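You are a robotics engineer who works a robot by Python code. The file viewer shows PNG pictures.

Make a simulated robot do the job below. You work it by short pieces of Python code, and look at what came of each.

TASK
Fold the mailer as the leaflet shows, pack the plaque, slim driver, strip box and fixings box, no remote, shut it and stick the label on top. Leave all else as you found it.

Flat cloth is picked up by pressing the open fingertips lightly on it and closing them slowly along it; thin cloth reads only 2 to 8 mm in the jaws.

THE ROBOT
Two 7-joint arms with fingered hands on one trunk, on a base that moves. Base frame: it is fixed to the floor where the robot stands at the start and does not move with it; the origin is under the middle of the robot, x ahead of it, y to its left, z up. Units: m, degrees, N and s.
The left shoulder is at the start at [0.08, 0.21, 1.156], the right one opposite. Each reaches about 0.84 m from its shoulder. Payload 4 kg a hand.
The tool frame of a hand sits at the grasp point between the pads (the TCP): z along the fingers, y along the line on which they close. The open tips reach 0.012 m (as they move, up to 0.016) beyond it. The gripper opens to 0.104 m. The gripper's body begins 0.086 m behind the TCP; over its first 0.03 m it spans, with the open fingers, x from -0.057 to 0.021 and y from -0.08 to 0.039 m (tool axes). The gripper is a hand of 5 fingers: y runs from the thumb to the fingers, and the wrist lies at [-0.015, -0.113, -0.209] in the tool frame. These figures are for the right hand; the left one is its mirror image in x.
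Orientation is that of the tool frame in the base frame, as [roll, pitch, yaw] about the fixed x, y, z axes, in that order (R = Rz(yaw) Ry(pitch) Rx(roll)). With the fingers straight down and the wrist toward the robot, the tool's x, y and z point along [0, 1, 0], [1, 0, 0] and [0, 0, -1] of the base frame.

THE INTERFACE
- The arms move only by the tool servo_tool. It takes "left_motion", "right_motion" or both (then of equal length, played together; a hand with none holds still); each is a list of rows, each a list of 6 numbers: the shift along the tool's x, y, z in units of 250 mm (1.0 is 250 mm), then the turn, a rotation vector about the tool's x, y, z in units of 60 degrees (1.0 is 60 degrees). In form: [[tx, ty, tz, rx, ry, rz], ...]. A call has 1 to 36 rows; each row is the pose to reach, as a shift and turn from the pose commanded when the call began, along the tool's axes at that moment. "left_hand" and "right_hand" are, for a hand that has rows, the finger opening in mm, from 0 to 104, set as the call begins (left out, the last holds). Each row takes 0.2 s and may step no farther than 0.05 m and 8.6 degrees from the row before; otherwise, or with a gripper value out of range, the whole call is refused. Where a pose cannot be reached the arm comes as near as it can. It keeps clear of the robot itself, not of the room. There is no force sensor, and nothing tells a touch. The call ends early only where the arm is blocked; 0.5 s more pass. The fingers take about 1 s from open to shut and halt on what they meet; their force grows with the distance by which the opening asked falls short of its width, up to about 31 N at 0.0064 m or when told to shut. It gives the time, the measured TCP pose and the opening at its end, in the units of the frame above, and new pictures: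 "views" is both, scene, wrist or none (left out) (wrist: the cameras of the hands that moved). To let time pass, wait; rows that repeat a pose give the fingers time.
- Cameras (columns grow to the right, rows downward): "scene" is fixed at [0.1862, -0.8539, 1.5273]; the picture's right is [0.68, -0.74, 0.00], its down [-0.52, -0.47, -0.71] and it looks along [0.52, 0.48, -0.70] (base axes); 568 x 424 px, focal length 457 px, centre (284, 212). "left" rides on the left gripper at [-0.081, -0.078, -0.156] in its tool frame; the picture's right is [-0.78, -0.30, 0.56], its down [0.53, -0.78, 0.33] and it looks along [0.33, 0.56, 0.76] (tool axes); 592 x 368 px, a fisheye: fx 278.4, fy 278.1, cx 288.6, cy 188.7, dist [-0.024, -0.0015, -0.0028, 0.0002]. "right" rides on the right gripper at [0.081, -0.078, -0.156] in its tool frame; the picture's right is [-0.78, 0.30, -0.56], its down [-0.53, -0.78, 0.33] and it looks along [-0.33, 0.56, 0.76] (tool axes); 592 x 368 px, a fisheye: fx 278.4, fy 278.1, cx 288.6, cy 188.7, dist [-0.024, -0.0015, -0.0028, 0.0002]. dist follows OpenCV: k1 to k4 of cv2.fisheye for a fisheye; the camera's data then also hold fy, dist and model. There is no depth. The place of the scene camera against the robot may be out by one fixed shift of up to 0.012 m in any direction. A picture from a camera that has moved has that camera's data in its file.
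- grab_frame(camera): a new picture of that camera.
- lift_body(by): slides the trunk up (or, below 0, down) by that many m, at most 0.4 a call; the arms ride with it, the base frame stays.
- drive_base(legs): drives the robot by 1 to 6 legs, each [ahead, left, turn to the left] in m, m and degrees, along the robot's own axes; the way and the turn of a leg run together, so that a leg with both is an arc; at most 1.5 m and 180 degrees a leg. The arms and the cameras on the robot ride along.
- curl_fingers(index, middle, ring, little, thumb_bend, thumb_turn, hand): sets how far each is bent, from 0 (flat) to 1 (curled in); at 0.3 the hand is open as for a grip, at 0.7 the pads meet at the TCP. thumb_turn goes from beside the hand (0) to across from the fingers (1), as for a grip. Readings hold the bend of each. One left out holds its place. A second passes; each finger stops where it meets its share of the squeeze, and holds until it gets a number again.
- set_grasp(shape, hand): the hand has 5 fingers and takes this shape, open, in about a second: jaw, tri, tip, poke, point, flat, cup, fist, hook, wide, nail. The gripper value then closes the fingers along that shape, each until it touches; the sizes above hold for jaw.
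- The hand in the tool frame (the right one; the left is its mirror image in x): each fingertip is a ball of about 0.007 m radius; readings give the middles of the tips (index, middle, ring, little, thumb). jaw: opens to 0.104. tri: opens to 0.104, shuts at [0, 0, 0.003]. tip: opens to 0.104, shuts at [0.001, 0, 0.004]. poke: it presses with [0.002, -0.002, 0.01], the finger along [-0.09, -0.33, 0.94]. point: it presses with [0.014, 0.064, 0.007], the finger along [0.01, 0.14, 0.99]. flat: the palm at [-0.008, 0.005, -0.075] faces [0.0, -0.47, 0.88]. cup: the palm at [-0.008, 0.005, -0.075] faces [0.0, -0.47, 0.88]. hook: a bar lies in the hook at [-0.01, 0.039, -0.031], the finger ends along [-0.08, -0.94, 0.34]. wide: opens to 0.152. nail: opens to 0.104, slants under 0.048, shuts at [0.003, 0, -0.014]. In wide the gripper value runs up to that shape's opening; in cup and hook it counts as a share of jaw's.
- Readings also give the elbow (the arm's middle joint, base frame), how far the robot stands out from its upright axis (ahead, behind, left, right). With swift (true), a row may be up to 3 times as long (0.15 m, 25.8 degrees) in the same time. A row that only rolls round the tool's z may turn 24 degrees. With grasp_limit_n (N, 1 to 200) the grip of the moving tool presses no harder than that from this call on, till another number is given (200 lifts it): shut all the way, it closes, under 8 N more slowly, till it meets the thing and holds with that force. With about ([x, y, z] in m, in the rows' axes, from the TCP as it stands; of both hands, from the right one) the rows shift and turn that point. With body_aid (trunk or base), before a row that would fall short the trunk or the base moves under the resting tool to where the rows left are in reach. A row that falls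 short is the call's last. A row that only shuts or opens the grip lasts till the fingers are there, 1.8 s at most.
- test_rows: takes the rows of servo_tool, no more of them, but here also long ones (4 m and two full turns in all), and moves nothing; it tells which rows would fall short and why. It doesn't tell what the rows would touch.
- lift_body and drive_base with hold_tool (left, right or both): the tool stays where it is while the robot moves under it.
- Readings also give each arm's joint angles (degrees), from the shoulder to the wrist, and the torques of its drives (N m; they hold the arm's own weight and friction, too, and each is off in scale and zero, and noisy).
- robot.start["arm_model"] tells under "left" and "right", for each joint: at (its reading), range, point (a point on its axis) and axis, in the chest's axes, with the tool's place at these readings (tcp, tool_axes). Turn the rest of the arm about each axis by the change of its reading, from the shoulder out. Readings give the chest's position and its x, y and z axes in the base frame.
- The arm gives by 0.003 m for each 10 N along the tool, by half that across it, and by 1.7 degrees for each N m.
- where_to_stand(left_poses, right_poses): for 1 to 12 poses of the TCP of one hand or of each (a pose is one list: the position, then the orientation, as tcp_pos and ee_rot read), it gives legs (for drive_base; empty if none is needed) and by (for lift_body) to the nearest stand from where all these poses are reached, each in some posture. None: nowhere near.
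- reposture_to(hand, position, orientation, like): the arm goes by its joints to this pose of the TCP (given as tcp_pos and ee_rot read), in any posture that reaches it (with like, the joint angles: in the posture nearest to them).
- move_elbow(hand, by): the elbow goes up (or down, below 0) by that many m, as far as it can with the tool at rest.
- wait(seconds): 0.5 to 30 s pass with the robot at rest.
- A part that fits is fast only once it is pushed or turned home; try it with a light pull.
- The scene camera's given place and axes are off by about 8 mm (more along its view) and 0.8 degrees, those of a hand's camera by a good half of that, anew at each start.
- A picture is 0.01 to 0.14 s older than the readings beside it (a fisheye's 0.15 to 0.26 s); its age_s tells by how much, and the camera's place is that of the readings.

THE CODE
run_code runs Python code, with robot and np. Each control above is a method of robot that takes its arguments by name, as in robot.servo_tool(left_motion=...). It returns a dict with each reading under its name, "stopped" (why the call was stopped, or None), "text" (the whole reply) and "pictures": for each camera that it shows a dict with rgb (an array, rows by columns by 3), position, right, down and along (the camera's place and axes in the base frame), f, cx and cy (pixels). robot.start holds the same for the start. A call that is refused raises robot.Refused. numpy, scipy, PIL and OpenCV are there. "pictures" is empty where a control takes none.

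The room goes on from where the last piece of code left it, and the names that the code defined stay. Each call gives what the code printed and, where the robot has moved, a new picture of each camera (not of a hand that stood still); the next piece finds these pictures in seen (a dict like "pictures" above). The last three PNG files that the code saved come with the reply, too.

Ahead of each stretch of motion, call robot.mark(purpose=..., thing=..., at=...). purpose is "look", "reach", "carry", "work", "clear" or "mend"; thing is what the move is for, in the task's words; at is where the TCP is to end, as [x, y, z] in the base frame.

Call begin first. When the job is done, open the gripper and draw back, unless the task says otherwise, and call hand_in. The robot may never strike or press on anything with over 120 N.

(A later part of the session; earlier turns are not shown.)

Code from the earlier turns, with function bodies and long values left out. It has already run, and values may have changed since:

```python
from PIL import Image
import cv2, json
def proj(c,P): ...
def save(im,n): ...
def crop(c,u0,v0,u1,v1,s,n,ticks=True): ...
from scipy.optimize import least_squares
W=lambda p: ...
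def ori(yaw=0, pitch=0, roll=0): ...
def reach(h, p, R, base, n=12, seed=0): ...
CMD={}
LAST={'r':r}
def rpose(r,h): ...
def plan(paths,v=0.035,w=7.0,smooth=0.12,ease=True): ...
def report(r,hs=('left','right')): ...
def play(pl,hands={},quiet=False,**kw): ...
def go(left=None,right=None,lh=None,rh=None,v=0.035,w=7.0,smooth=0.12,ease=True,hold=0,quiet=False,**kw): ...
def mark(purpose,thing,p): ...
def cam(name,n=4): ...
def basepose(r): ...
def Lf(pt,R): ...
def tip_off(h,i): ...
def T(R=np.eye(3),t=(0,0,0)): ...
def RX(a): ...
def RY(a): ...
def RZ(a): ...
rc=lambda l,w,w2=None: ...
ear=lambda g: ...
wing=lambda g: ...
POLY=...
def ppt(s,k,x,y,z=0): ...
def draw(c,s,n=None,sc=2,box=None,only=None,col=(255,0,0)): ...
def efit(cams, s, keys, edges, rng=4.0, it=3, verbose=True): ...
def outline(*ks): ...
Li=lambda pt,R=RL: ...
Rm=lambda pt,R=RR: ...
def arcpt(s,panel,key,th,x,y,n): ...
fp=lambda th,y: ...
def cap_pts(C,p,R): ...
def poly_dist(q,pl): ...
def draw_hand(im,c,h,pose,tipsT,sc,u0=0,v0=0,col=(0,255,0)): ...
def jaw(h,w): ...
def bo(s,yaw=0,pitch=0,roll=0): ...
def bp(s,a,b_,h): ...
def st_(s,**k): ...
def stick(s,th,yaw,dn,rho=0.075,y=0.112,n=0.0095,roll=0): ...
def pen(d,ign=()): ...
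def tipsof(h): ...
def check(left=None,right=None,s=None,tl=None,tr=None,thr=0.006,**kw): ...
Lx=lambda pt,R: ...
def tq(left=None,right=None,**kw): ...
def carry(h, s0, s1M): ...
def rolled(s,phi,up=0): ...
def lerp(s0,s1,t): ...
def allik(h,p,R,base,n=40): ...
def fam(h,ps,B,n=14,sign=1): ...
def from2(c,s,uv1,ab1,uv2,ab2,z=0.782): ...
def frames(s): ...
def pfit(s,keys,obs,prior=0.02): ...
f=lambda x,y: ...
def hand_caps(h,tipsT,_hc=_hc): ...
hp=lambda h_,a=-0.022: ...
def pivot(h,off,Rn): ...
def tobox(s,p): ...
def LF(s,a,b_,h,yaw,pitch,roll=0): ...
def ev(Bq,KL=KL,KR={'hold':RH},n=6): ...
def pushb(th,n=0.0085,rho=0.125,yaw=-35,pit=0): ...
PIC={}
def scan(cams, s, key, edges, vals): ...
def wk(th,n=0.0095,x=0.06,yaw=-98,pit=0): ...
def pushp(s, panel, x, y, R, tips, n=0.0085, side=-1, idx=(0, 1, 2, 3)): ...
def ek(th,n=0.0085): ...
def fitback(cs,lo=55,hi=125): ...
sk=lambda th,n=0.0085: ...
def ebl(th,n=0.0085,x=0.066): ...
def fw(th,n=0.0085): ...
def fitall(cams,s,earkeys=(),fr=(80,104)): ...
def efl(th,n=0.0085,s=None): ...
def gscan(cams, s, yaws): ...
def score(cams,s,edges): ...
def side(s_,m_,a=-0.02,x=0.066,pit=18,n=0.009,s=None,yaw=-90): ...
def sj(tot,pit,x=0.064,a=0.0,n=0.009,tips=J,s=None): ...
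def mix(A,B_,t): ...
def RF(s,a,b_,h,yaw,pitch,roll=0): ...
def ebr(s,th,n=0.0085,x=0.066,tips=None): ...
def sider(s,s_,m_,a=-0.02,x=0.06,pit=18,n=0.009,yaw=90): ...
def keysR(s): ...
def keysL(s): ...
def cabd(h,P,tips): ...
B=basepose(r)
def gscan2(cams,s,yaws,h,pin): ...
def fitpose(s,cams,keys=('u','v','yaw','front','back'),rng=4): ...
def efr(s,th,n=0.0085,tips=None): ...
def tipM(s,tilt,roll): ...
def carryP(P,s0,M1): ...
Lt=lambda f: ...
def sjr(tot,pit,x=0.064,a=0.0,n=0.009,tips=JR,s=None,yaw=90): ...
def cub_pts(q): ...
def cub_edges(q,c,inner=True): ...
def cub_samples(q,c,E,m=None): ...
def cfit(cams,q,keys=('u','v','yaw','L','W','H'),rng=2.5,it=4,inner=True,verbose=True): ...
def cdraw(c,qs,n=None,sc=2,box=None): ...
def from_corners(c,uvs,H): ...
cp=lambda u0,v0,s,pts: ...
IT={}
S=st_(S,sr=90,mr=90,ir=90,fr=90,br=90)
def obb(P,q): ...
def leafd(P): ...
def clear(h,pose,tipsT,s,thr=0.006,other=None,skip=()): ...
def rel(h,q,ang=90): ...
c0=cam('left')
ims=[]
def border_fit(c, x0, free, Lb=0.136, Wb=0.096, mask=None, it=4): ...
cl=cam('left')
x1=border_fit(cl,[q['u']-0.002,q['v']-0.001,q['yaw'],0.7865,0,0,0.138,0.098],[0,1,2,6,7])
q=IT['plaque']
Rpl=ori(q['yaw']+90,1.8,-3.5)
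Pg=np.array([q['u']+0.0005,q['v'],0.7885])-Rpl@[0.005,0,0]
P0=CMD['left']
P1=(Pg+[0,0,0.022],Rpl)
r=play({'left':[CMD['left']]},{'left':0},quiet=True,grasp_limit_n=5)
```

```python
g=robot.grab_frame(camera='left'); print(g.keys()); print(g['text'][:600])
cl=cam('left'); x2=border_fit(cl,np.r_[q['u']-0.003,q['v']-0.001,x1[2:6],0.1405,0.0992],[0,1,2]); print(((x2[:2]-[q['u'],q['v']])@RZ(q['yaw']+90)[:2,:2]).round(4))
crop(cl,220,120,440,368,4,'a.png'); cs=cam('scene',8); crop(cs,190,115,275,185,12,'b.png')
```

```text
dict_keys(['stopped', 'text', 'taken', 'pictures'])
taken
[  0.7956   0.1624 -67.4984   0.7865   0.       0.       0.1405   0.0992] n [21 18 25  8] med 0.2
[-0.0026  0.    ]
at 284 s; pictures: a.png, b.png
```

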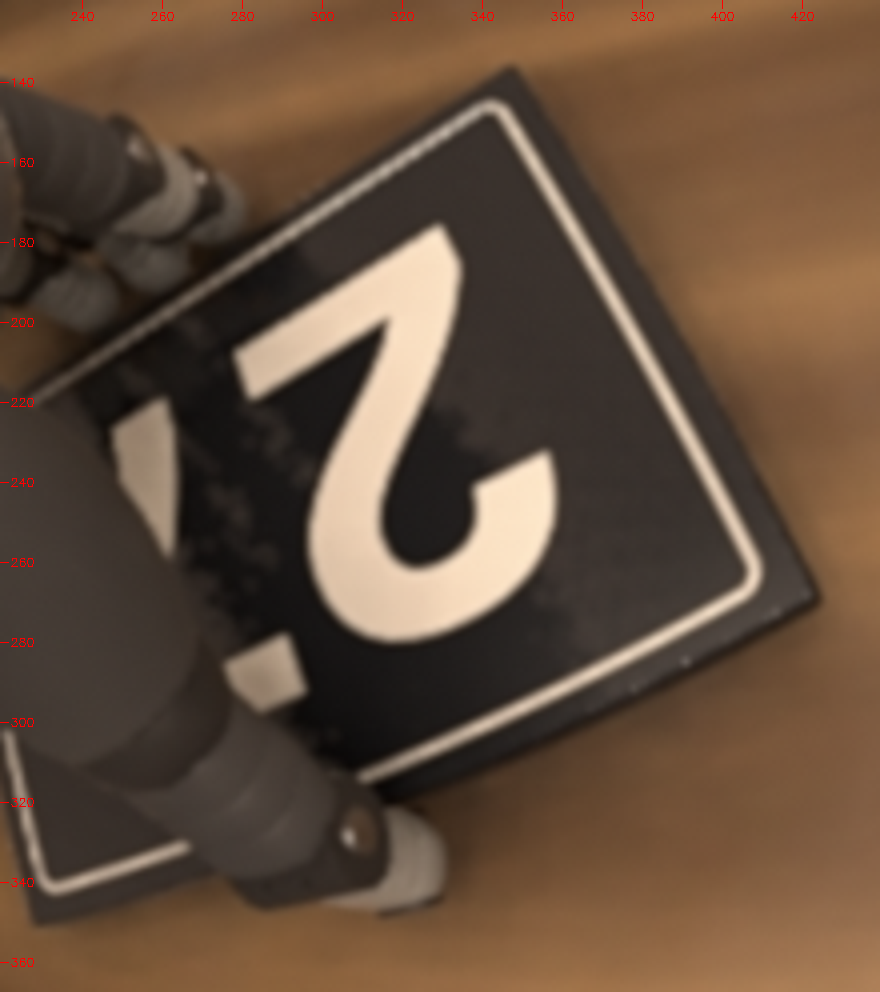

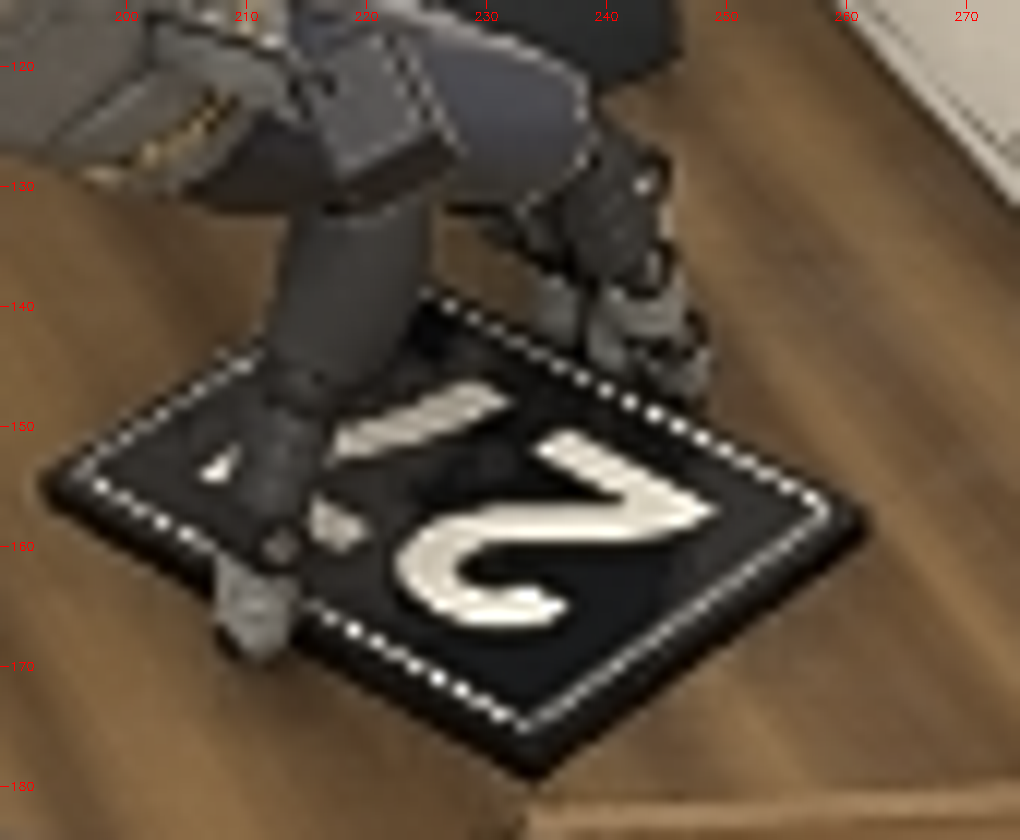

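```python
Rpl=ori(q['yaw']+90,3.2,-3.5); Pg2=Pg+[0,0,-0.003]
r=play({'left':[(Pg2,Rpl)]},{},quiet=True); report(r,['left']); print(rel('left',q),r['left_bend'])
r=play({'left':[CMD['left']]},{'left':0},quiet=True,grasp_limit_n=22); report(r,['left']); print(rel('left',q),r['left_bend'])
cl=cam('left'); x2=border_fit(cl,x2,[0,1,2,3,4,5]); print(((x2[:2]-[q['u'],q['v']])@RZ(q['yaw']+90)[:2,:2]).round(4))
crop(cl,220,120,440,368,4,'a.png')
```

```text
t 284.3 stopped: None
  left tcp [0.7985 0.1582 0.7894] err mm [-1.9 -0.6  3.9] rot [-0.  0.  0.] w 0.1075 elb [0.37 0.12 1.02] q [-46.2, -9.0, 57.9, 85.9, -7.2, -42.9, 28.6] tq [0.44, 0.7, 0.35, 3.43, -0.3, 0.52, -0.07]
[[ 0.0515 -0.0108  0.0088]
 [ 0.0504  0.0058  0.0089]
 [ 0.0502  0.0234  0.0103]
 [ 0.0454  0.0389  0.0241]
 [-0.07   -0.0057  0.0082]] [0.33, 0.35, 0.36, 0.39, 0.01, 0.97]
t 285.0 stopped: None
  left tcp [0.7987 0.1566 0.7891] err mm [-1.7 -2.2  3.6] rot [-0.3  0.4 -0. ] w 0.104 elb [0.37 0.12 1.02] q [-46.3, -8.7, 58.4, 86.2, -6.5, -43.7, 27.7] tq [-0.38, 0.61, -0.07, 2.98, -0.18, 0.54, -0.06]
[[ 0.0532 -0.0125  0.008 ]
 [ 0.0524  0.0047  0.0071]
 [ 0.0507  0.0214  0.0097]
 [ 0.0451  0.0373  0.0233]
 [-0.0668 -0.0082  0.0072]] [0.33, 0.34, 0.35, 0.39, 0.38, 0.97]
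[  0.7932   0.1625 -66.3517   0.7867  -0.0759   0.744    0.1405   0.0992] n [20 19 25  9] med 0.03
[-0.0048  0.001 ]
at 285 s; pictures: scene, left, a.png
```

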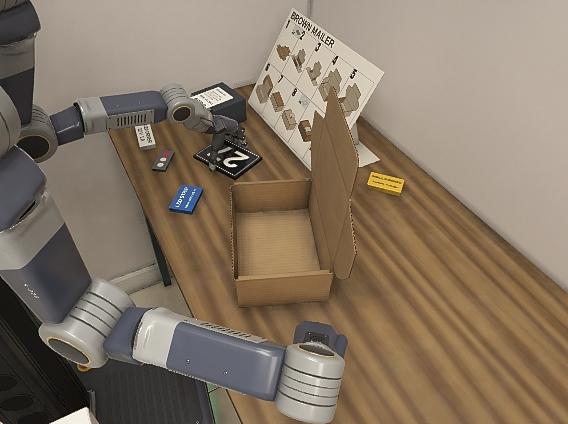

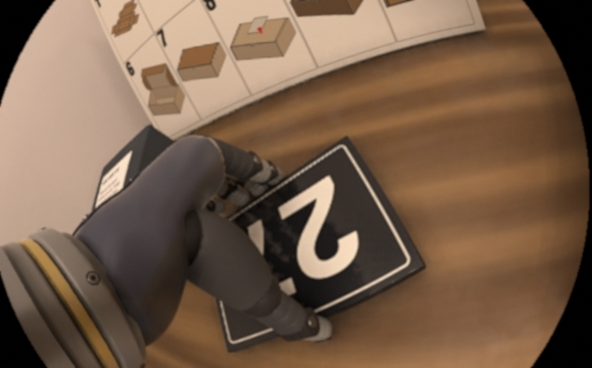

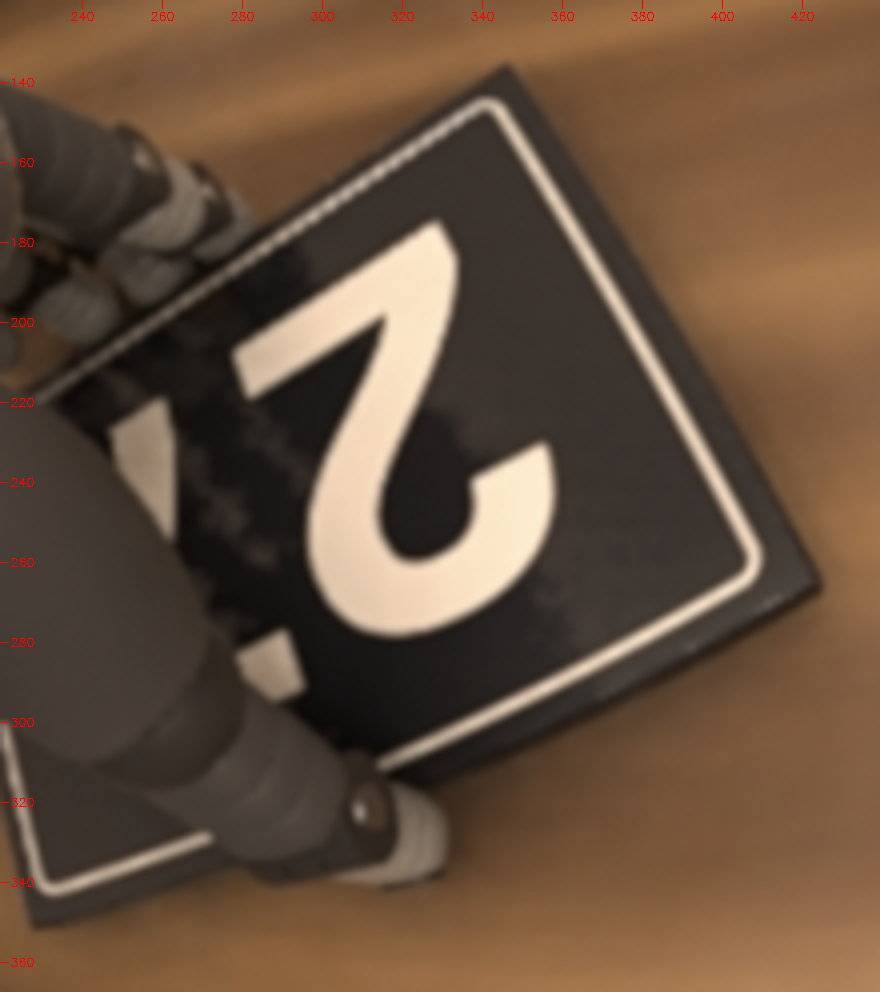

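```python
mark('carry','plaque',Pg2+[0,0,0.014])
r=play({'left':[(Pg2+[0,0,z],Rpl) for z in (0.003,0.007,0.011,0.014)]},{},quiet=True); report(r,['left']); print(rel('left',q),r['left_bend'])
cl=cam('left'); x3=x2.copy(); x3[3]+=0.009; x3=border_fit(cl,x3,[0,1,2,3,4,5]); x3=border_fit(cl,x3,[0,1,2,3,4,5])
crop(cl,220,120,440,368,4,'a.png')
```

```text
t 286.2 stopped: None
  left tcp [0.8003 0.1569 0.8017] err mm [-0.1 -1.9  2.2] rot [-0.1 -0.   0.1] w 0.103 elb [0.37 0.12 1.02] q [-46.0, -9.1, 57.7, 88.4, -6.8, -45.2, 28.2] tq [0.79, 0.45, 0.11, 5.19, -0.35, 0.8, -0.03]
[[ 0.0543 -0.013   0.0211]
 [ 0.0533  0.0042  0.0196]
 [ 0.0528  0.0205  0.0228]
 [ 0.0465  0.0371  0.0363]
 [-0.0652 -0.0086  0.0193]] [0.33, 0.34, 0.35, 0.39, 0.38, 0.97]
[  0.7966   0.1629 -66.0174   0.7951  -0.2337   2.0834   0.1405   0.0992] n [20 19 25  9] med 0.01
[  0.7966   0.1629 -66.003    0.7951  -0.1944   2.0751   0.1405   0.0992] n [20 19 25  9] med 0.01
at 286 s; pictures: scene, left, a.png
```

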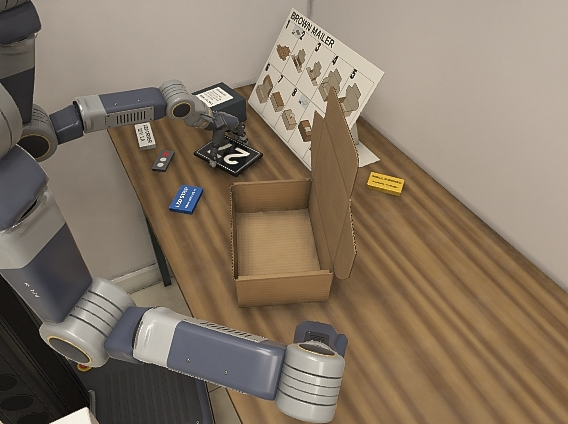

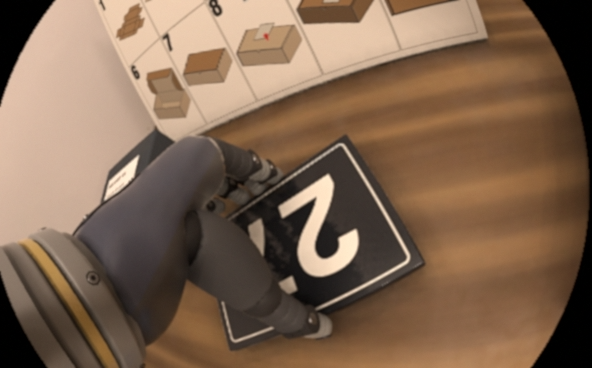

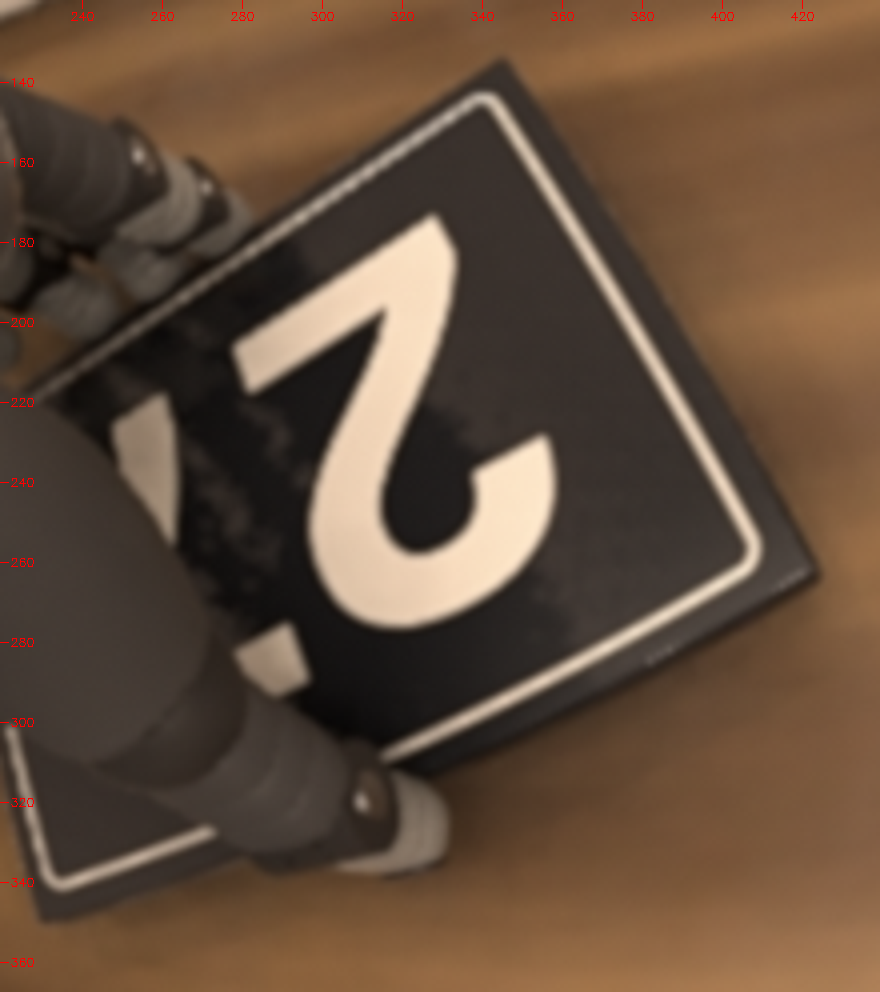

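```python
def inhand(c,x):
    p,R=rpose(LAST['r'],'left'); Rp=RZ(x[2])@RY(x[4])@RX(x[5]); ctr=np.array([x[0],x[1],x[3]])
    return [((ctr+Rp@[0,sg*0.054,0]-p)@R).round(4) for sg in (1,-1)]
print(inhand(cl,x3), np.array(tipsof('left'))[[0,1,2,4]].round(4).tolist())
ca=cl
r=robot.wait(seconds=2); LAST['r']=r; print(r['left_grip_width'],r['left_bend'],r['left_joint torques'])
cl=cam('left'); x4=border_fit(cl,x3,[0,1,2,3,4,5]); print(inhand(cl,x4), np.array(tipsof('left'))[[0,1,2,4]].round(4).tolist())
cs=cam('scene',8); crop(cs,190,115,275,185,12,'b.png')
```

```text
[array([0.0086, 0.0525, 0.007 ]), array([ 0.0062, -0.0554,  0.0051])] [[-0.0062, 0.0545, 0.004], [0.0111, 0.0535, 0.0044], [0.0272, 0.0533, 0.0002], [-0.0015, -0.0649, -0.0011]]
0.1016 [0.34, 0.35, 0.35, 0.39, 0.37, 0.97] [0.36, 0.79, 0.14, 4.97, -0.39, 0.86, -0.02]
[  0.7955   0.1634 -66.9715   0.7949  -1.0008   2.2036   0.1405   0.0992] n [19 19 25  9] med 0.01
[array([0.0085, 0.0517, 0.0071]), array([ 0.0079, -0.0563,  0.0053])] [[-0.0063, 0.0529, 0.0034], [0.0111, 0.0535, 0.0044], [0.0284, 0.053, 0.0008], [0.0013, -0.0661, -0.0008]]
at 288 s; pictures: scene, b.png
```

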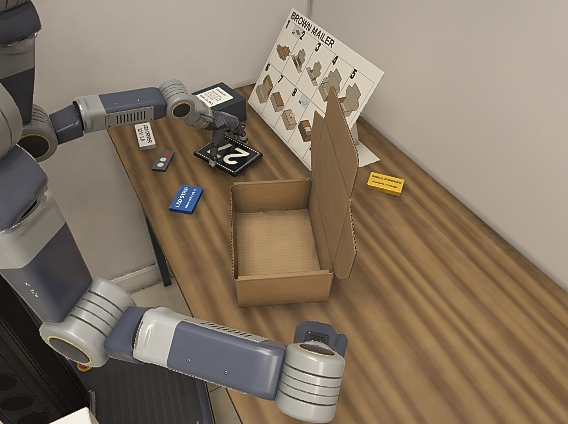

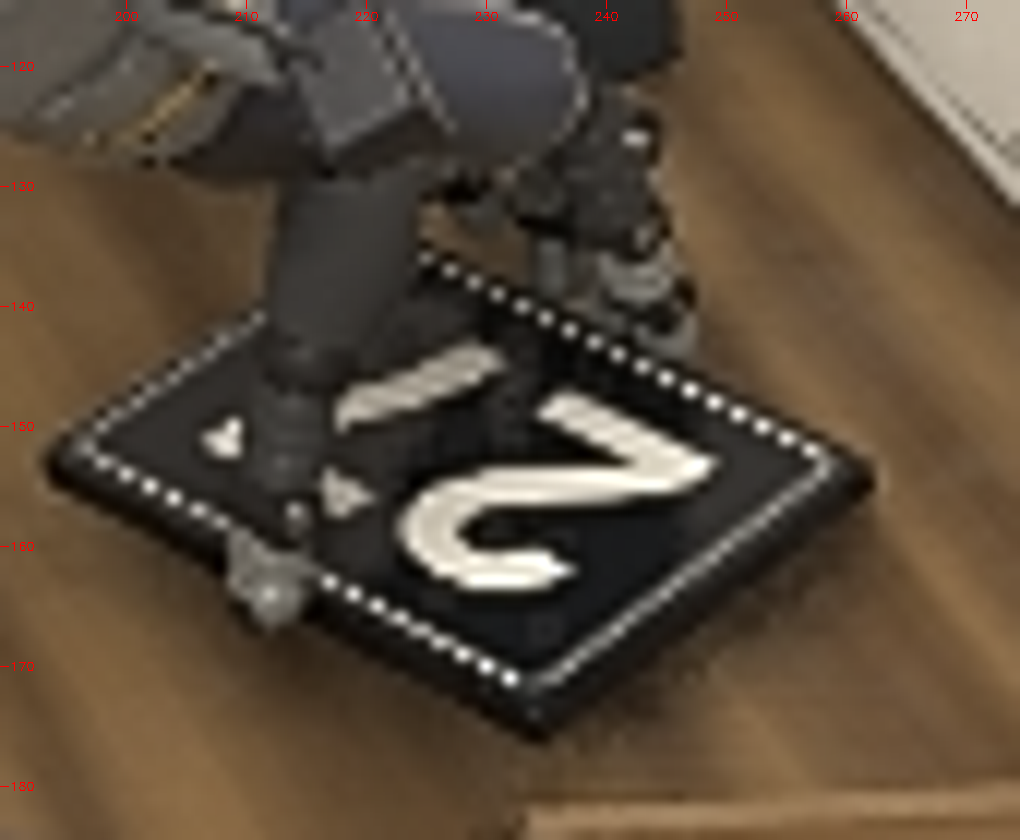

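```python
def E_tray():
    return [('front',(0.088,-0.13),(0.088,-0.02)),('front',(0.088,0.02),(0.088,0.13)),('sr',(0,-0.085),(0,0.085)),('sr',(0,0.0875),(0.0895,0.0875)),('sr',(0,-0.0875),(0.0895,-0.0875)),('sl',(0.0895,-0.08),(0.0895,0.08)),('back',(0,-0.06),(0,0.1))]
E_lid=outline('tuck')+outline('wr')[2:]+outline('wl')[2:]
cs=cam('scene'); cr=cam('right')
S=efit([cs,cr],S,['u','v','yaw','front','back','lid'],E_tray()+E_lid,rng=3,it=4)
draw(cs,S,'a.png',3,(200,60,420,330))
p,R=rpose(LAST['r'],'left'); Rp=RZ(x4[2]+90)@RY(-x4[5])@RX(x4[4]); offP=np.array([0.0082,-0.005,0.0062+0.0065]); Rrel=R.T@Rp
def place(a,b_,h,yaw=0,s=None):   # bottom centre of the held thing
    s=s or S; Rt=RZ(s['yaw']+yaw)@Rrel.T; return (bp(s,a,b_,h)-Rt@offP,Rt)
P0=CMD['left']; Pl=place(-0.003,0,0)
La=[(mix(P0,Pl,0.12)[0]*[1,1,0]+[0,0,0.885],mix(P0,Pl,0.3)[1]),place(-0.012,0.20,0.112,18),place(-0.008,0.05,0.112,2),place(-0.004,0.005,0.085),place(-0.003,0,0.03)]
TLg=np.array(tipsof('left')); check(left=La+[Pl],s=S,tl=TLg,thr=0.012,v=0.022,w=4)
# the plaque's own clearance along the way
pl=plan({'left':La+[Pl]},v=0.022,w=4)['left']; F=frames(S); g=np.array([[x,y,z] for x in np.linspace(-0.055,0.055,12) for y in np.linspace(-0.075,0.075,16) for z in (0,0.008)])
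for i,(p_,R_) in enumerate(pl):
    Q=p_+R_@offP+g@(R_@Rrel).T; d={k:poly_dist((Q-F[k][:3,3])@F[k][:3,:3],POLY[k]).min() for k in ('ml','il','sl','front','back','lid','wl')}; d.update({k:obb(Q,IT[k]).min() for k in ('strip','disp','label')}); k=min(d,key=d.get); print(i,k,round(d[k]*1000),end=' | ')
```

```text
{'u': 0.755, 'v': -0.19, 'yaw': -22.3202, 'front': 88.5879, 'back': 87.5869, 'lid': -2.7473} n 419 med 0.29
left 25 {'t0-floor': (3, 24), 't1-floor': (2, 24), 't2-floor': (4, 24), 'tt-floor': (4, 24), 't0-table': (5, 24), 't1-table': (4, 24), 't2-table': (6, 24), 'tt-table': (6, 24)}
25 rows: every row is in reach
left fingertips at the last pose, as now bent (base frame): [[0.682, -0.473, 0.795], [0.693, -0.461, 0.794], [0.704, -0.448, 0.796], [0.711, -0.432, 0.811], [0.598, -0.389, 0.797]]
0 disp 33 | 1 disp 44 | 2 disp 55 | 3 disp 67 | 4 sl 72 | 5 sl 57 | 6 sl 41 | 7 sl 27 | 8 ml 16 | 9 ml 17 | 10 ml 19 | 11 ml 20 | 12 ml 20 | 13 ml 20 | 14 ml 20 | 15 ml 20 | 16 ml 20 | 17 ml 19 | 18 il 19 | 19 front 29 | 20 front 30 | 21 front 30 | 22 front 30 | 23 front 29 | 24 front 29 |
at 288 s; pictures: scene, a.png
```

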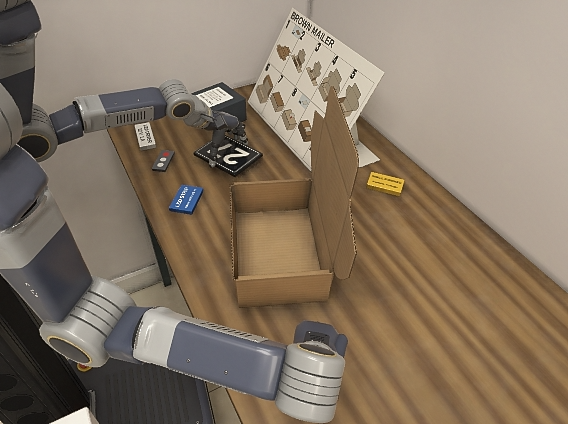

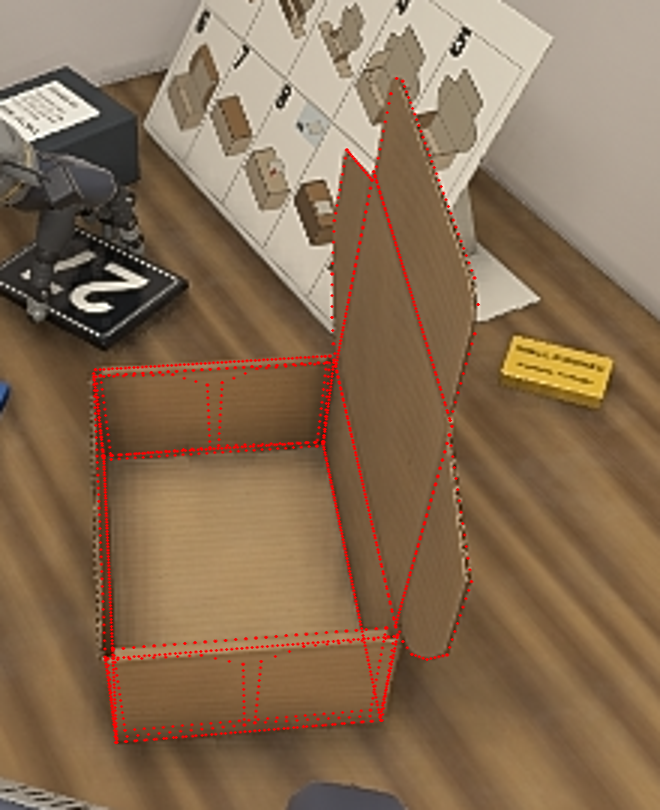

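```python
S['front']=86
La[-1]=place(-0.003,0,0.02)
mark('carry','plaque',Pl[0])
r=go(left=La,v=0.022,w=4,smooth=0.2,views='both'); print(r['left_bend'])
cs=cam('scene'); cl=cam('left')
p,R=rpose(r,'left'); c_=p+R@(offP-[0,0,0.0065]); x6=np.r_[c_[0],c_[1],S['yaw']-90,c_[2],0,0,0.1405,0.0992]; x6=border_fit(cl,x6,[0,1,2,3,4,5]); x6=border_fit(cl,x6,[0,1,2,3,4,5]); print(inhand(cl,x6), tobox(S,[x6[0],x6[1],x6[3]]).round(4))
draw(cl,S,'c.png',2)
```

```text
t 293.3 stopped: None
  left tcp [ 0.7526 -0.1987  0.8152] err mm [-1.1 -1.   0.1] rot [-0.2  0.2  0.2] w 0.1035 elb [0.41 0.05 1.01] q [-71.4, 9.7, 45.3, 81.3, -15.2, -50.8, 18.2] tq [0.09, 4.88, -1.15, 5.27, -0.28, 0.84, -0.01]
  right tcp [ 0.65   -0.4808  0.8522] err mm [-1.7 -0.4  0.2] rot [ 0.  -0.4 -0. ] w 0.0588 elb [ 0.39 -0.35  1.01] q [27.5, 13.3, 10.9, 81.9, 34.9, -98.8, -94.0] tq [0.35, 7.14, -0.13, 5.3, 0.8, -0.06, 0.05]
[0.34, 0.35, 0.35, 0.39, 0.38, 0.97]
[   0.7527   -0.1911 -111.272     0.8111   -0.548    -0.2967    0.1405    0.0992] n [17 19 25  8] med 0.01
[   0.7527   -0.1911 -111.2681    0.8111   -0.4865   -0.2237    0.1405    0.0992] n [17 19 25  8] med 0.01
[array([0.0083, 0.0511, 0.0047]), array([ 0.0062, -0.0569,  0.0027])] [-0.0018 -0.0019  0.0291]
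at 293 s; pictures: scene, left, c.png
```

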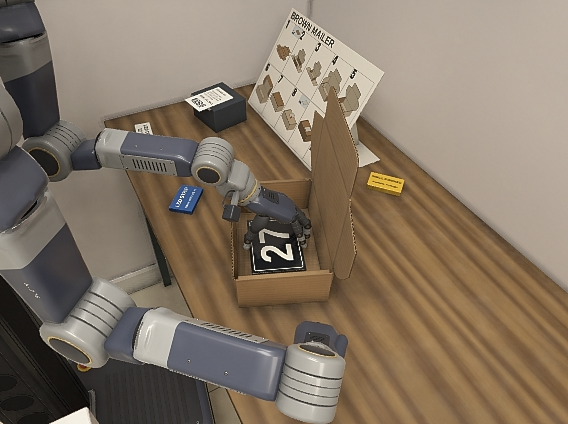

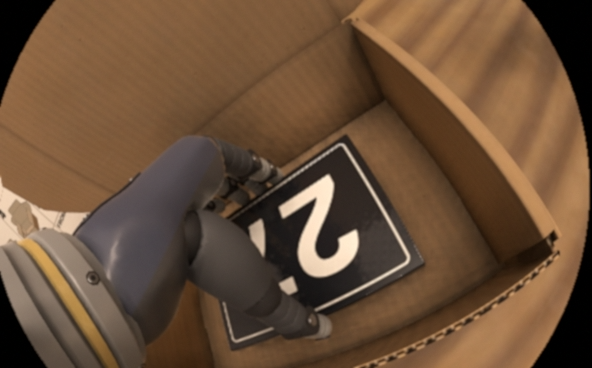

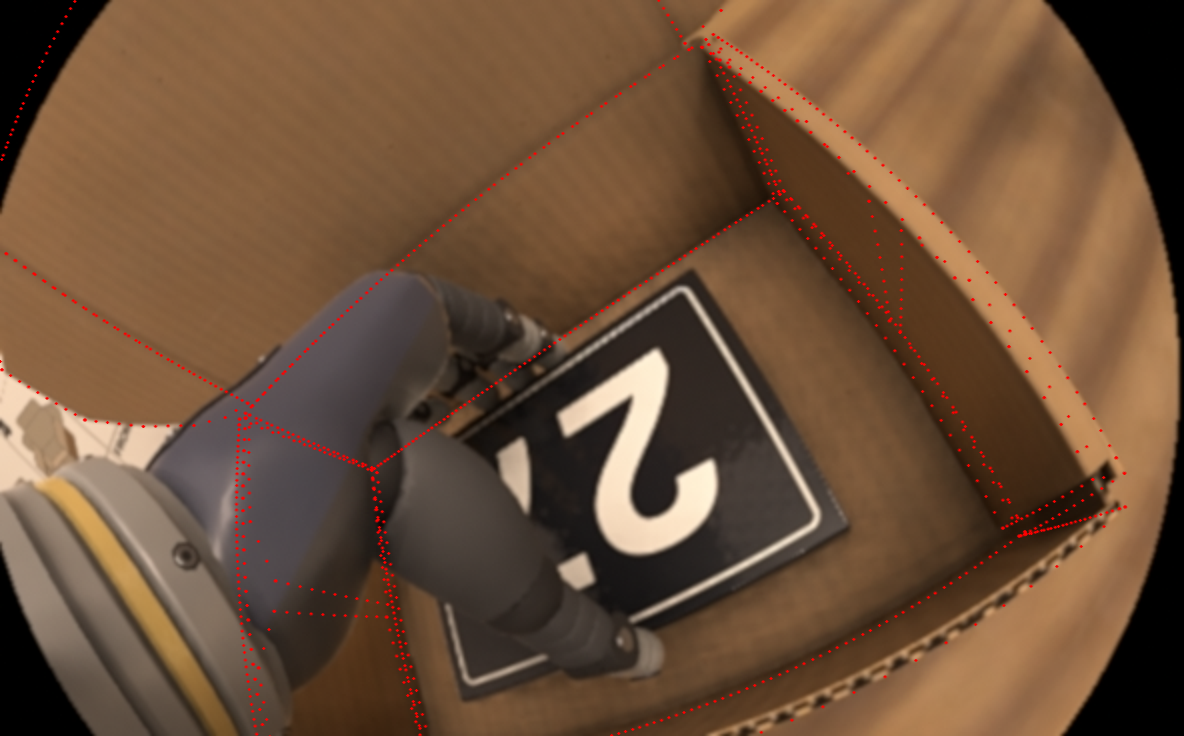

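```python
Pl2=(Pl[0]+[0,0,-0.0035],Pl[1]); P0=CMD['left']
mark('carry','plaque',Pl2[0])
r=play({'left':[mix(P0,Pl2,t) for t in (0.35,0.7,0.92,1.0)]},{},quiet=True); report(r,['left']); print([tobox(S,rpose(r,'left')[0]+rpose(r,'left')[1]@t).round(4).tolist() for t in np.array(tipsof('left'))])
for nm,h,a,b_,yaw,w in (('driver','left',0,0,-90,50),('strip','left',0,0.0645,-90,62),('fix','right',0,-0.0635,90,58)):
    for pit in (0,-4):
        P=(bp(S,a,b_,0.0205),bo(S,yaw,pit)); print(nm,pit,{k:v for k,v in clear(h,P,jaw(h,w),S,0.012).items() if k.split('-')[1] in('il','ir','ml','mr','front','back','lid','wl','wr')},[round(x[0]) for x in reach(h,P[0],P[1],B,n=4)][:1])
```

```text
t 294.5 stopped: None
  left tcp [ 0.7534 -0.1999  0.7957] err mm [-0.4 -2.2  4.1] rot [-0.3  0.   0.1] w 0.1032 elb [0.41 0.05 1.02] q [-70.8, 9.8, 45.1, 76.9, -16.0, -46.4, 19.3] tq [-0.37, 4.51, -1.35, 4.45, -0.21, 0.74, 0.02]
[[0.0563, -0.0161, 0.0108], [0.0557, -0.0004, 0.0107], [0.0551, 0.017, 0.0121], [0.0499, 0.0337, 0.0271], [-0.0647, -0.0108, 0.0139]]
driver 0 {} [31]
driver -4 {} [32]
strip 0 {'thumb-ml': 9, 'thumb-il': -2, 'tt-il': 5} [26]
strip -4 {'thumb-ml': 11, 'thumb-il': 2, 'tt-il': 8} [27]
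fix 0 {'thumb-mr': 10, 'thumb-ir': 0, 'tt-ir': 7} [55]
fix -4 {'thumb-ir': 3, 'tt-ir': 10} [53]
at 294 s; pictures: scene, left
```

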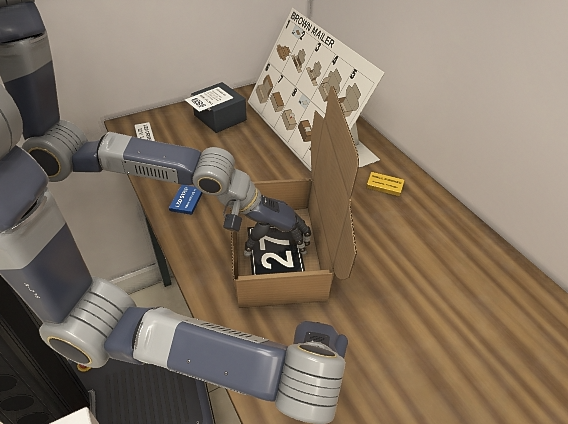

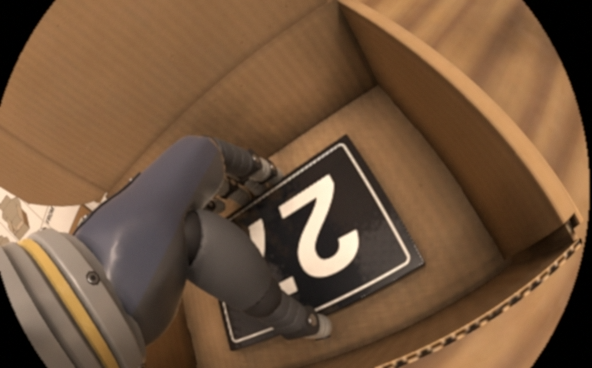

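```python
for nm,h,a,b_,yaw,w in (('strip','left',0,-0.0645,-90,62),('fix','right',0,0.0635,90,58),('drv','left',0,-0.068,-90,48)):
    for pit in (0,3):
        P=(bp(S,a,b_,0.0205),bo(S,yaw,pit)); print(nm,pit,{k:v for k,v in clear(h,P,jaw(h,w),S,0.015).items() if k.split('-')[1] in('il','ir','ml','mr','front','back','lid','wl','wr')},[round(x[0]) for x in reach(h,P[0],P[1],B,n=4)][:1])
IT.pop('plaque')
q=IT['driver']; Rd=ori(q['yaw']+90,0,-2); Pd=np.array([q['u'],q['v'],0.7915])-Rd@[0.008,0,0]
P0=CMD['left']; Pu=(P0[0]+[0,0,0.004],P0[1])
La=[Pu,(P0[0]+[0,0,0.118],P0[1]),(np.array([0.70,0.0,0.915]),ori(-16)),(np.array([Pd[0]+0.005,Pd[1]-0.06,0.87]),Rd),(Pd+[0,0,0.035],Rd)]
TW=[[-0.006,0.066,0],[0.011,0.067,0],[0.028,0.068,-0.003],[0.043,0.065,-0.02],[0,-0.069,-0.003]]
check(left=La+[(Pd,Rd)],s=S,tl=TW,thr=0.012)
print([(round(x[0]),x[2].round(2),x[1].round(0)) for x in reach('left',Pd,Rd,B,n=6)][:3])
```

```text
strip 0 {'f0-ir': 0, 't0-ir': 2, 'f1-ir': -9, 't1-ir': -7, 'f2-ir': -5, 't2-ir': -3, 'f3-ir': 7, 't3-ir': 9} [37]
strip 3 {'f0-ir': 2, 't0-ir': 4, 'f1-ir': -7, 't1-ir': -5, 'f2-ir': -3, 't2-ir': -1, 'f3-ir': 9, 't3-ir': 11} [36]
fix 0 {'f0-il': 2, 't0-il': 4, 'f1-il': -7, 't1-il': -5, 'f2-il': -3, 't2-il': -1, 'f3-il': 8, 't3-il': 10} [55]
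fix 3 {'f0-il': 3, 't0-il': 5, 'f1-il': -5, 't1-il': -3, 'f2-il': -1, 't2-il': 1, 'f3-il': 11, 't3-il': 13} [55]
drv 0 {'palm-mr': 13, 'f1-mr': 13, 'palm-ir': 12, 'f0-ir': 0, 't0-ir': 2, 'f1-ir': -9, 't1-ir': -7, 'f2-ir': -5, 't2-ir': -3, 'f3-ir': 5, 't3-ir': 7} [37]
drv 3 {'f0-ir': 1, 't0-ir': 3, 'f1-ir': -7, 't1-ir': -5, 'f2-ir': -3, 't2-ir': -1, 'f3-ir': 7, 't3-ir': 9} [37]
left 22 {'f1-back': (10, 0), 't1-back': (12, 0), 't2-back': (11, 0), 'f1-lid': (11, 1), 't0-table': (4, 21), 't1-table': (4, 21), 't2-table': (6, 21), 'tt-table': (6, 21)}
22 rows: every row is in reach
left fingertips at the last pose, as now bent (base frame): [[0.748, 0.09, 0.789], [0.754, 0.105, 0.788], [0.762, 0.12, 0.791], [0.765, 0.137, 0.806], [0.643, 0.15, 0.793]]
[(31, array([0.29, 0.2 , 1.07]), array([-37., -35.,  78.,  78.,  71., -54., -64.])), (30, array([0.46, 0.09, 1.01]), array([ 33.,   9.,  57.,  78.,  29., -85., -91.])), (25, array([0.55, 0.09, 1.04]), array([  18.,   25.,   91.,   78.,   10.,  -90., -105.]))]
at 294 s; pictures: scene
```

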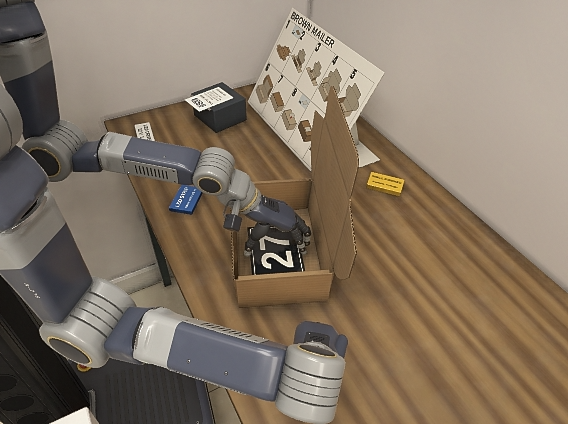

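```python
mark('clear','plaque',La[1][0])
r=play({'left':[P0,(P0[0]+[0,0,0.004],P0[1]),(P0[0]+[0,0,0.016],P0[1])]},{'left':116},quiet=True,grasp_limit_n=200); print(r['left_grip_width'])
La=La[1:]
mark('reach','slim driver',La[-1][0])
r=go(left=La,lh=70,v=0.04,views='both'); print(rel('left',q))
cs=cam('scene'); cl=cam('left'); PIC['l6']=cl; PIC['s6']=cs
cdraw(cl,IT.values(),'c.png'); crop(cs,215,160,345,315,6,'a.png')
```

```text
0.1169
t 301.4 stopped: None
  left tcp [0.6234 0.3459 0.8268] err mm [-1.8  1.9  0. ] rot [-0.3  0.1  0.1] w 0.0696 elb [0.26 0.26 1.13] q [-41.5, -51.3, 67.5, 84.8, 83.7, -43.9, -54.6] tq [0.73, -6.98, 2.45, 2.86, 0.42, 0.39, 0.01]
  right tcp [ 0.6504 -0.4792  0.8528] err mm [-1.3  1.2  0.8] rot [-0.1 -0.3 -0.1] w 0.0588 elb [ 0.39 -0.35  1.02] q [27.5, 13.5, 10.8, 81.7, 34.8, -98.6, -94.0] tq [0.41, 7.2, -0.29, 5.24, 0.8, -0.08, 0.03]
[[ 0.0406 -0.0117  0.043 ]
 [ 0.0402  0.004   0.0419]
 [ 0.0401  0.0205  0.0457]
 [ 0.0412  0.0369  0.0574]
 [-0.0452 -0.0063  0.0442]]
at 301 s; pictures: scene, left, c.png, a.png
```

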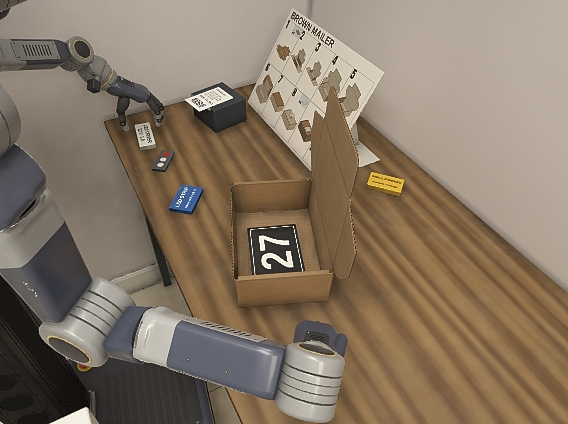

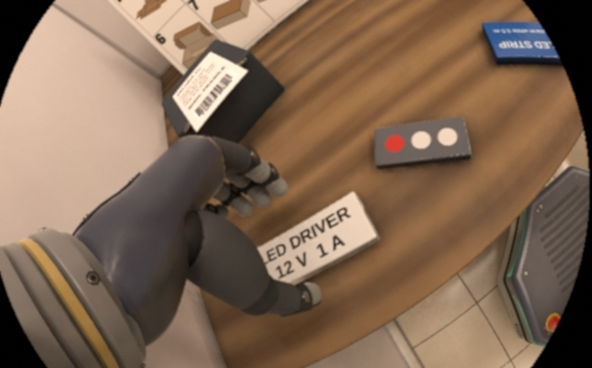

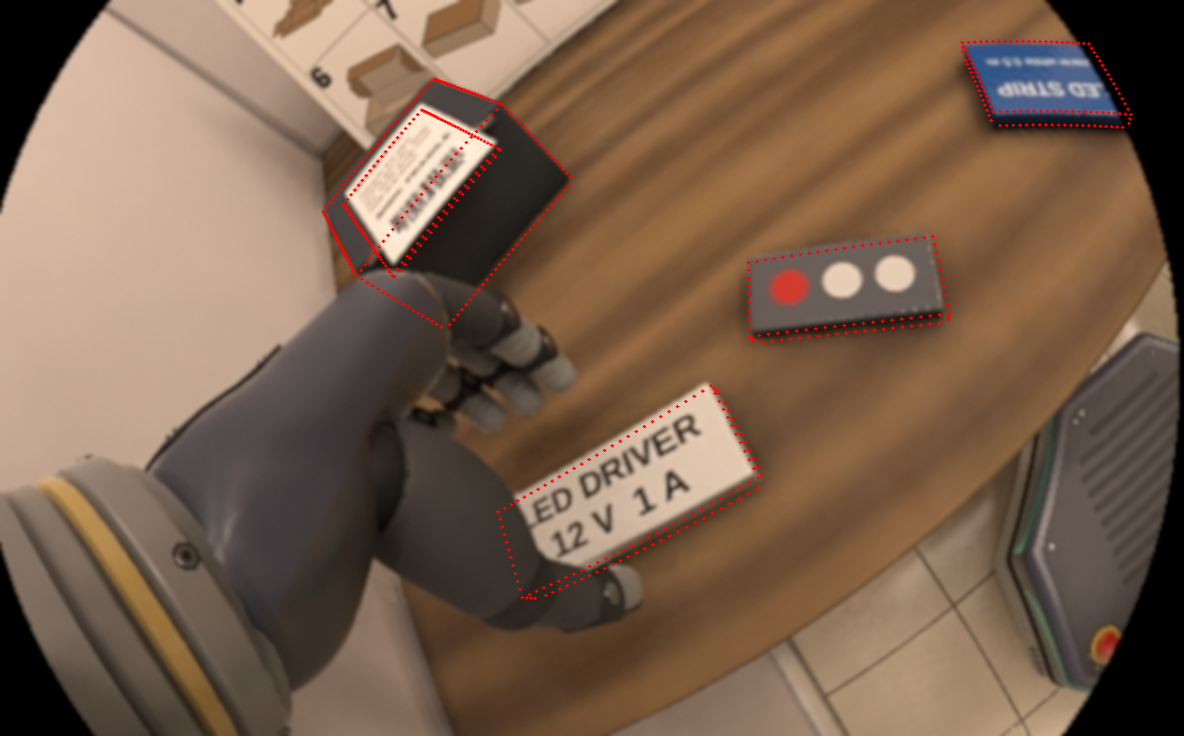

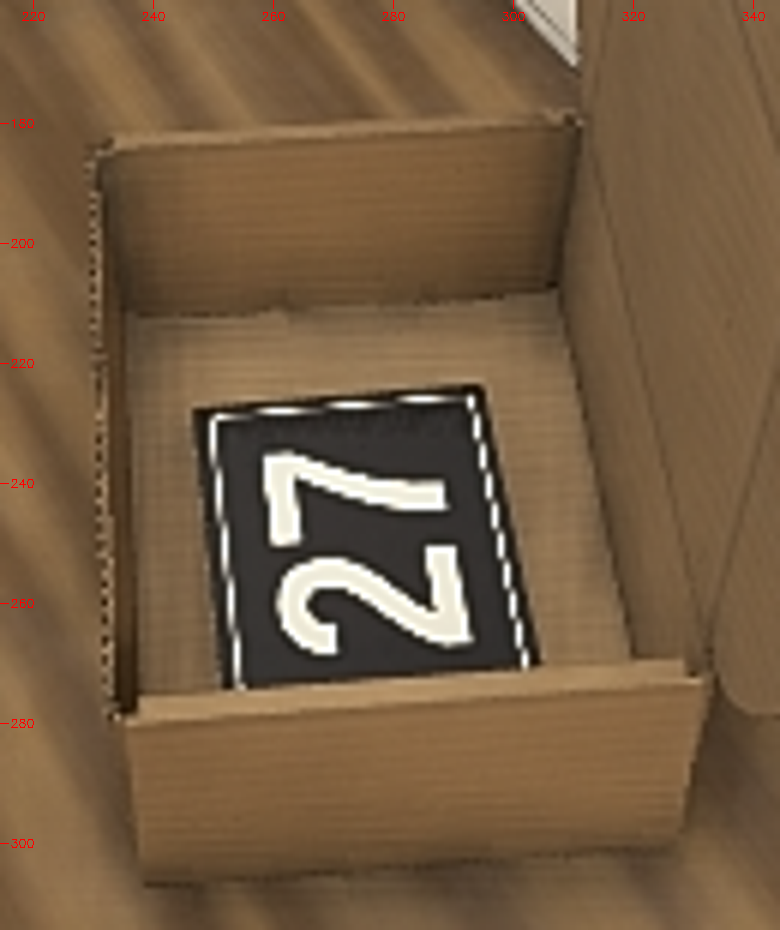

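```python
q=cfit([cl],IT['driver'],keys=('u','v','yaw'),rng=3,inner=False); IT['driver']=q
Rd=ori(q['yaw']+90,0.5,-2); Pd=np.array([q['u']+0.001,q['v'],0.7908])-Rd@[0.008,0,0]; Pd[2]=0.7908
mark('reach','slim driver',Pd)
r=go(left=[(Pd,Rd)],v=0.014,quiet=True); print(rel('left',q))
r=play({'left':[CMD['left']]},{'left':0},quiet=True,grasp_limit_n=15); report(r,['left']); print(rel('left',q),r['left_bend'])
mark('carry','slim driver',Pd+[0,0,0.02])
r=play({'left':[(Pd+[0,0,z],Rd) for z in (0.005,0.015)]},{},views='wrist'); print(rel('left',q))
```

```text
{'u': 0.6288, 'v': 0.353, 'yaw': -98.394, 'L': 0.1109, 'W': 0.0421, 'H': 0.0122} n 59 med 0.24
[[ 0.0431 -0.0136  0.0084]
 [ 0.0427  0.0022  0.0074]
 [ 0.0427  0.0186  0.0112]
 [ 0.0437  0.0349  0.0231]
 [-0.0427 -0.0079  0.0085]]
t 303.4 stopped: None
  left tcp [0.6279 0.345  0.7918] err mm [-0.8 -0.1  1. ] rot [-0.  -0.  -0.1] w 0.0518 elb [0.27 0.26 1.11] q [-43.0, -46.8, 67.7, 77.8, 85.3, -42.0, -61.8] tq [0.52, -6.76, 2.29, 2.48, 0.45, 0.23, -0.04]
[[ 0.0326 -0.0137  0.0084]
 [ 0.0337  0.0026  0.007 ]
 [ 0.0326  0.0187  0.0117]
 [ 0.0387  0.0342  0.0214]
 [-0.0331 -0.0082  0.0088]] [0.5, 0.5, 0.51, 0.47, 0.5, 1.0]
t 304.3 stopped: None
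  left tcp [0.6264 0.3453 0.8065] err mm [-2.2  0.2  0.7] rot [-0.  -0.  -0.1] w 0.0382 elb [0.27 0.26 1.12] q [-42.3, -48.3, 67.7, 80.7, 84.5, -42.9, -59.2] tq [0.21, -6.36, 2.67, 2.62, 0.68, 0.29, -0.09]
  right tcp [ 0.6503 -0.4793  0.8528] err mm [-1.3  1.1  0.8] rot [-0.1 -0.3 -0.1] w 0.0588 elb [ 0.39 -0.35  1.02] q [27.5, 13.5, 10.8, 81.7, 34.8, -98.6, -93.9] tq [0.4, 6.99, -0.2, 5.22, 0.82, -0.07, 0.0]
[[ 0.0234 -0.0145  0.0229]
 [ 0.0228  0.0023  0.023 ]
 [ 0.0225  0.0198  0.0262]
 [ 0.0414  0.0354  0.0381]
 [-0.0304 -0.0079  0.0226]]
at 304 s; pictures: scene, left
```

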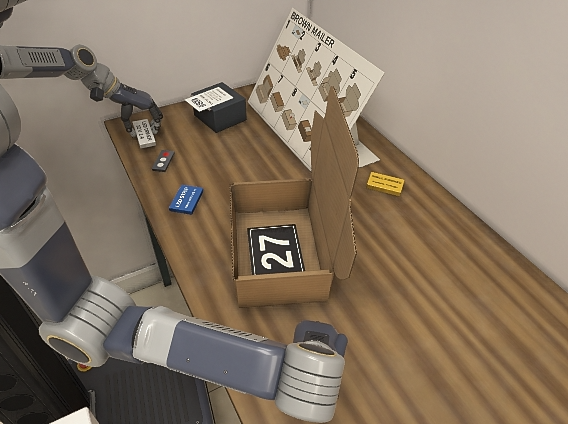

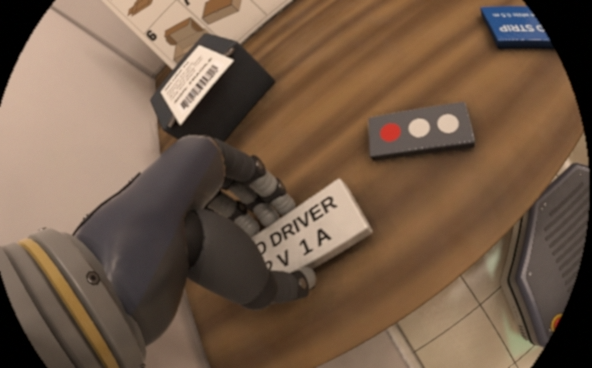

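```python
cl=cam('left'); cs=cam('scene',8)
best=[]
for z in (0.78,0.785,0.79,0.795):
    q2=dict(IT['driver'],z=z,u=IT['driver']['u']-0.004); best.append(cfit([cl,cs],q2,keys=('u','v','yaw','z') if False else ('u','v','yaw','z'),rng=3,inner=False))
cdraw(cl,[best[-1]],'a.png',5,(220,140,400,320)); cdraw(cs,[best[-1]],'b.png',12,(115,100,180,160))
```

```text
{'u': 0.6265, 'v': 0.353, 'yaw': -96.2609, 'L': 0.1109, 'W': 0.0421, 'H': 0.0122, 'z': 0.7787} n 114 med 0.21
{'u': 0.6264, 'v': 0.3531, 'yaw': -96.1736, 'L': 0.1109, 'W': 0.0421, 'H': 0.0122, 'z': 0.7787} n 116 med 0.22
{'u': 0.6258, 'v': 0.3518, 'yaw': -95.7579, 'L': 0.1109, 'W': 0.0421, 'H': 0.0122, 'z': 0.7918} n 121 med 0.22
{'u': 0.6258, 'v': 0.3516, 'yaw': -95.9801, 'L': 0.1109, 'W': 0.0421, 'H': 0.0122, 'z': 0.7919} n 122 med 0.21
at 304 s; pictures: a.png, b.png
```

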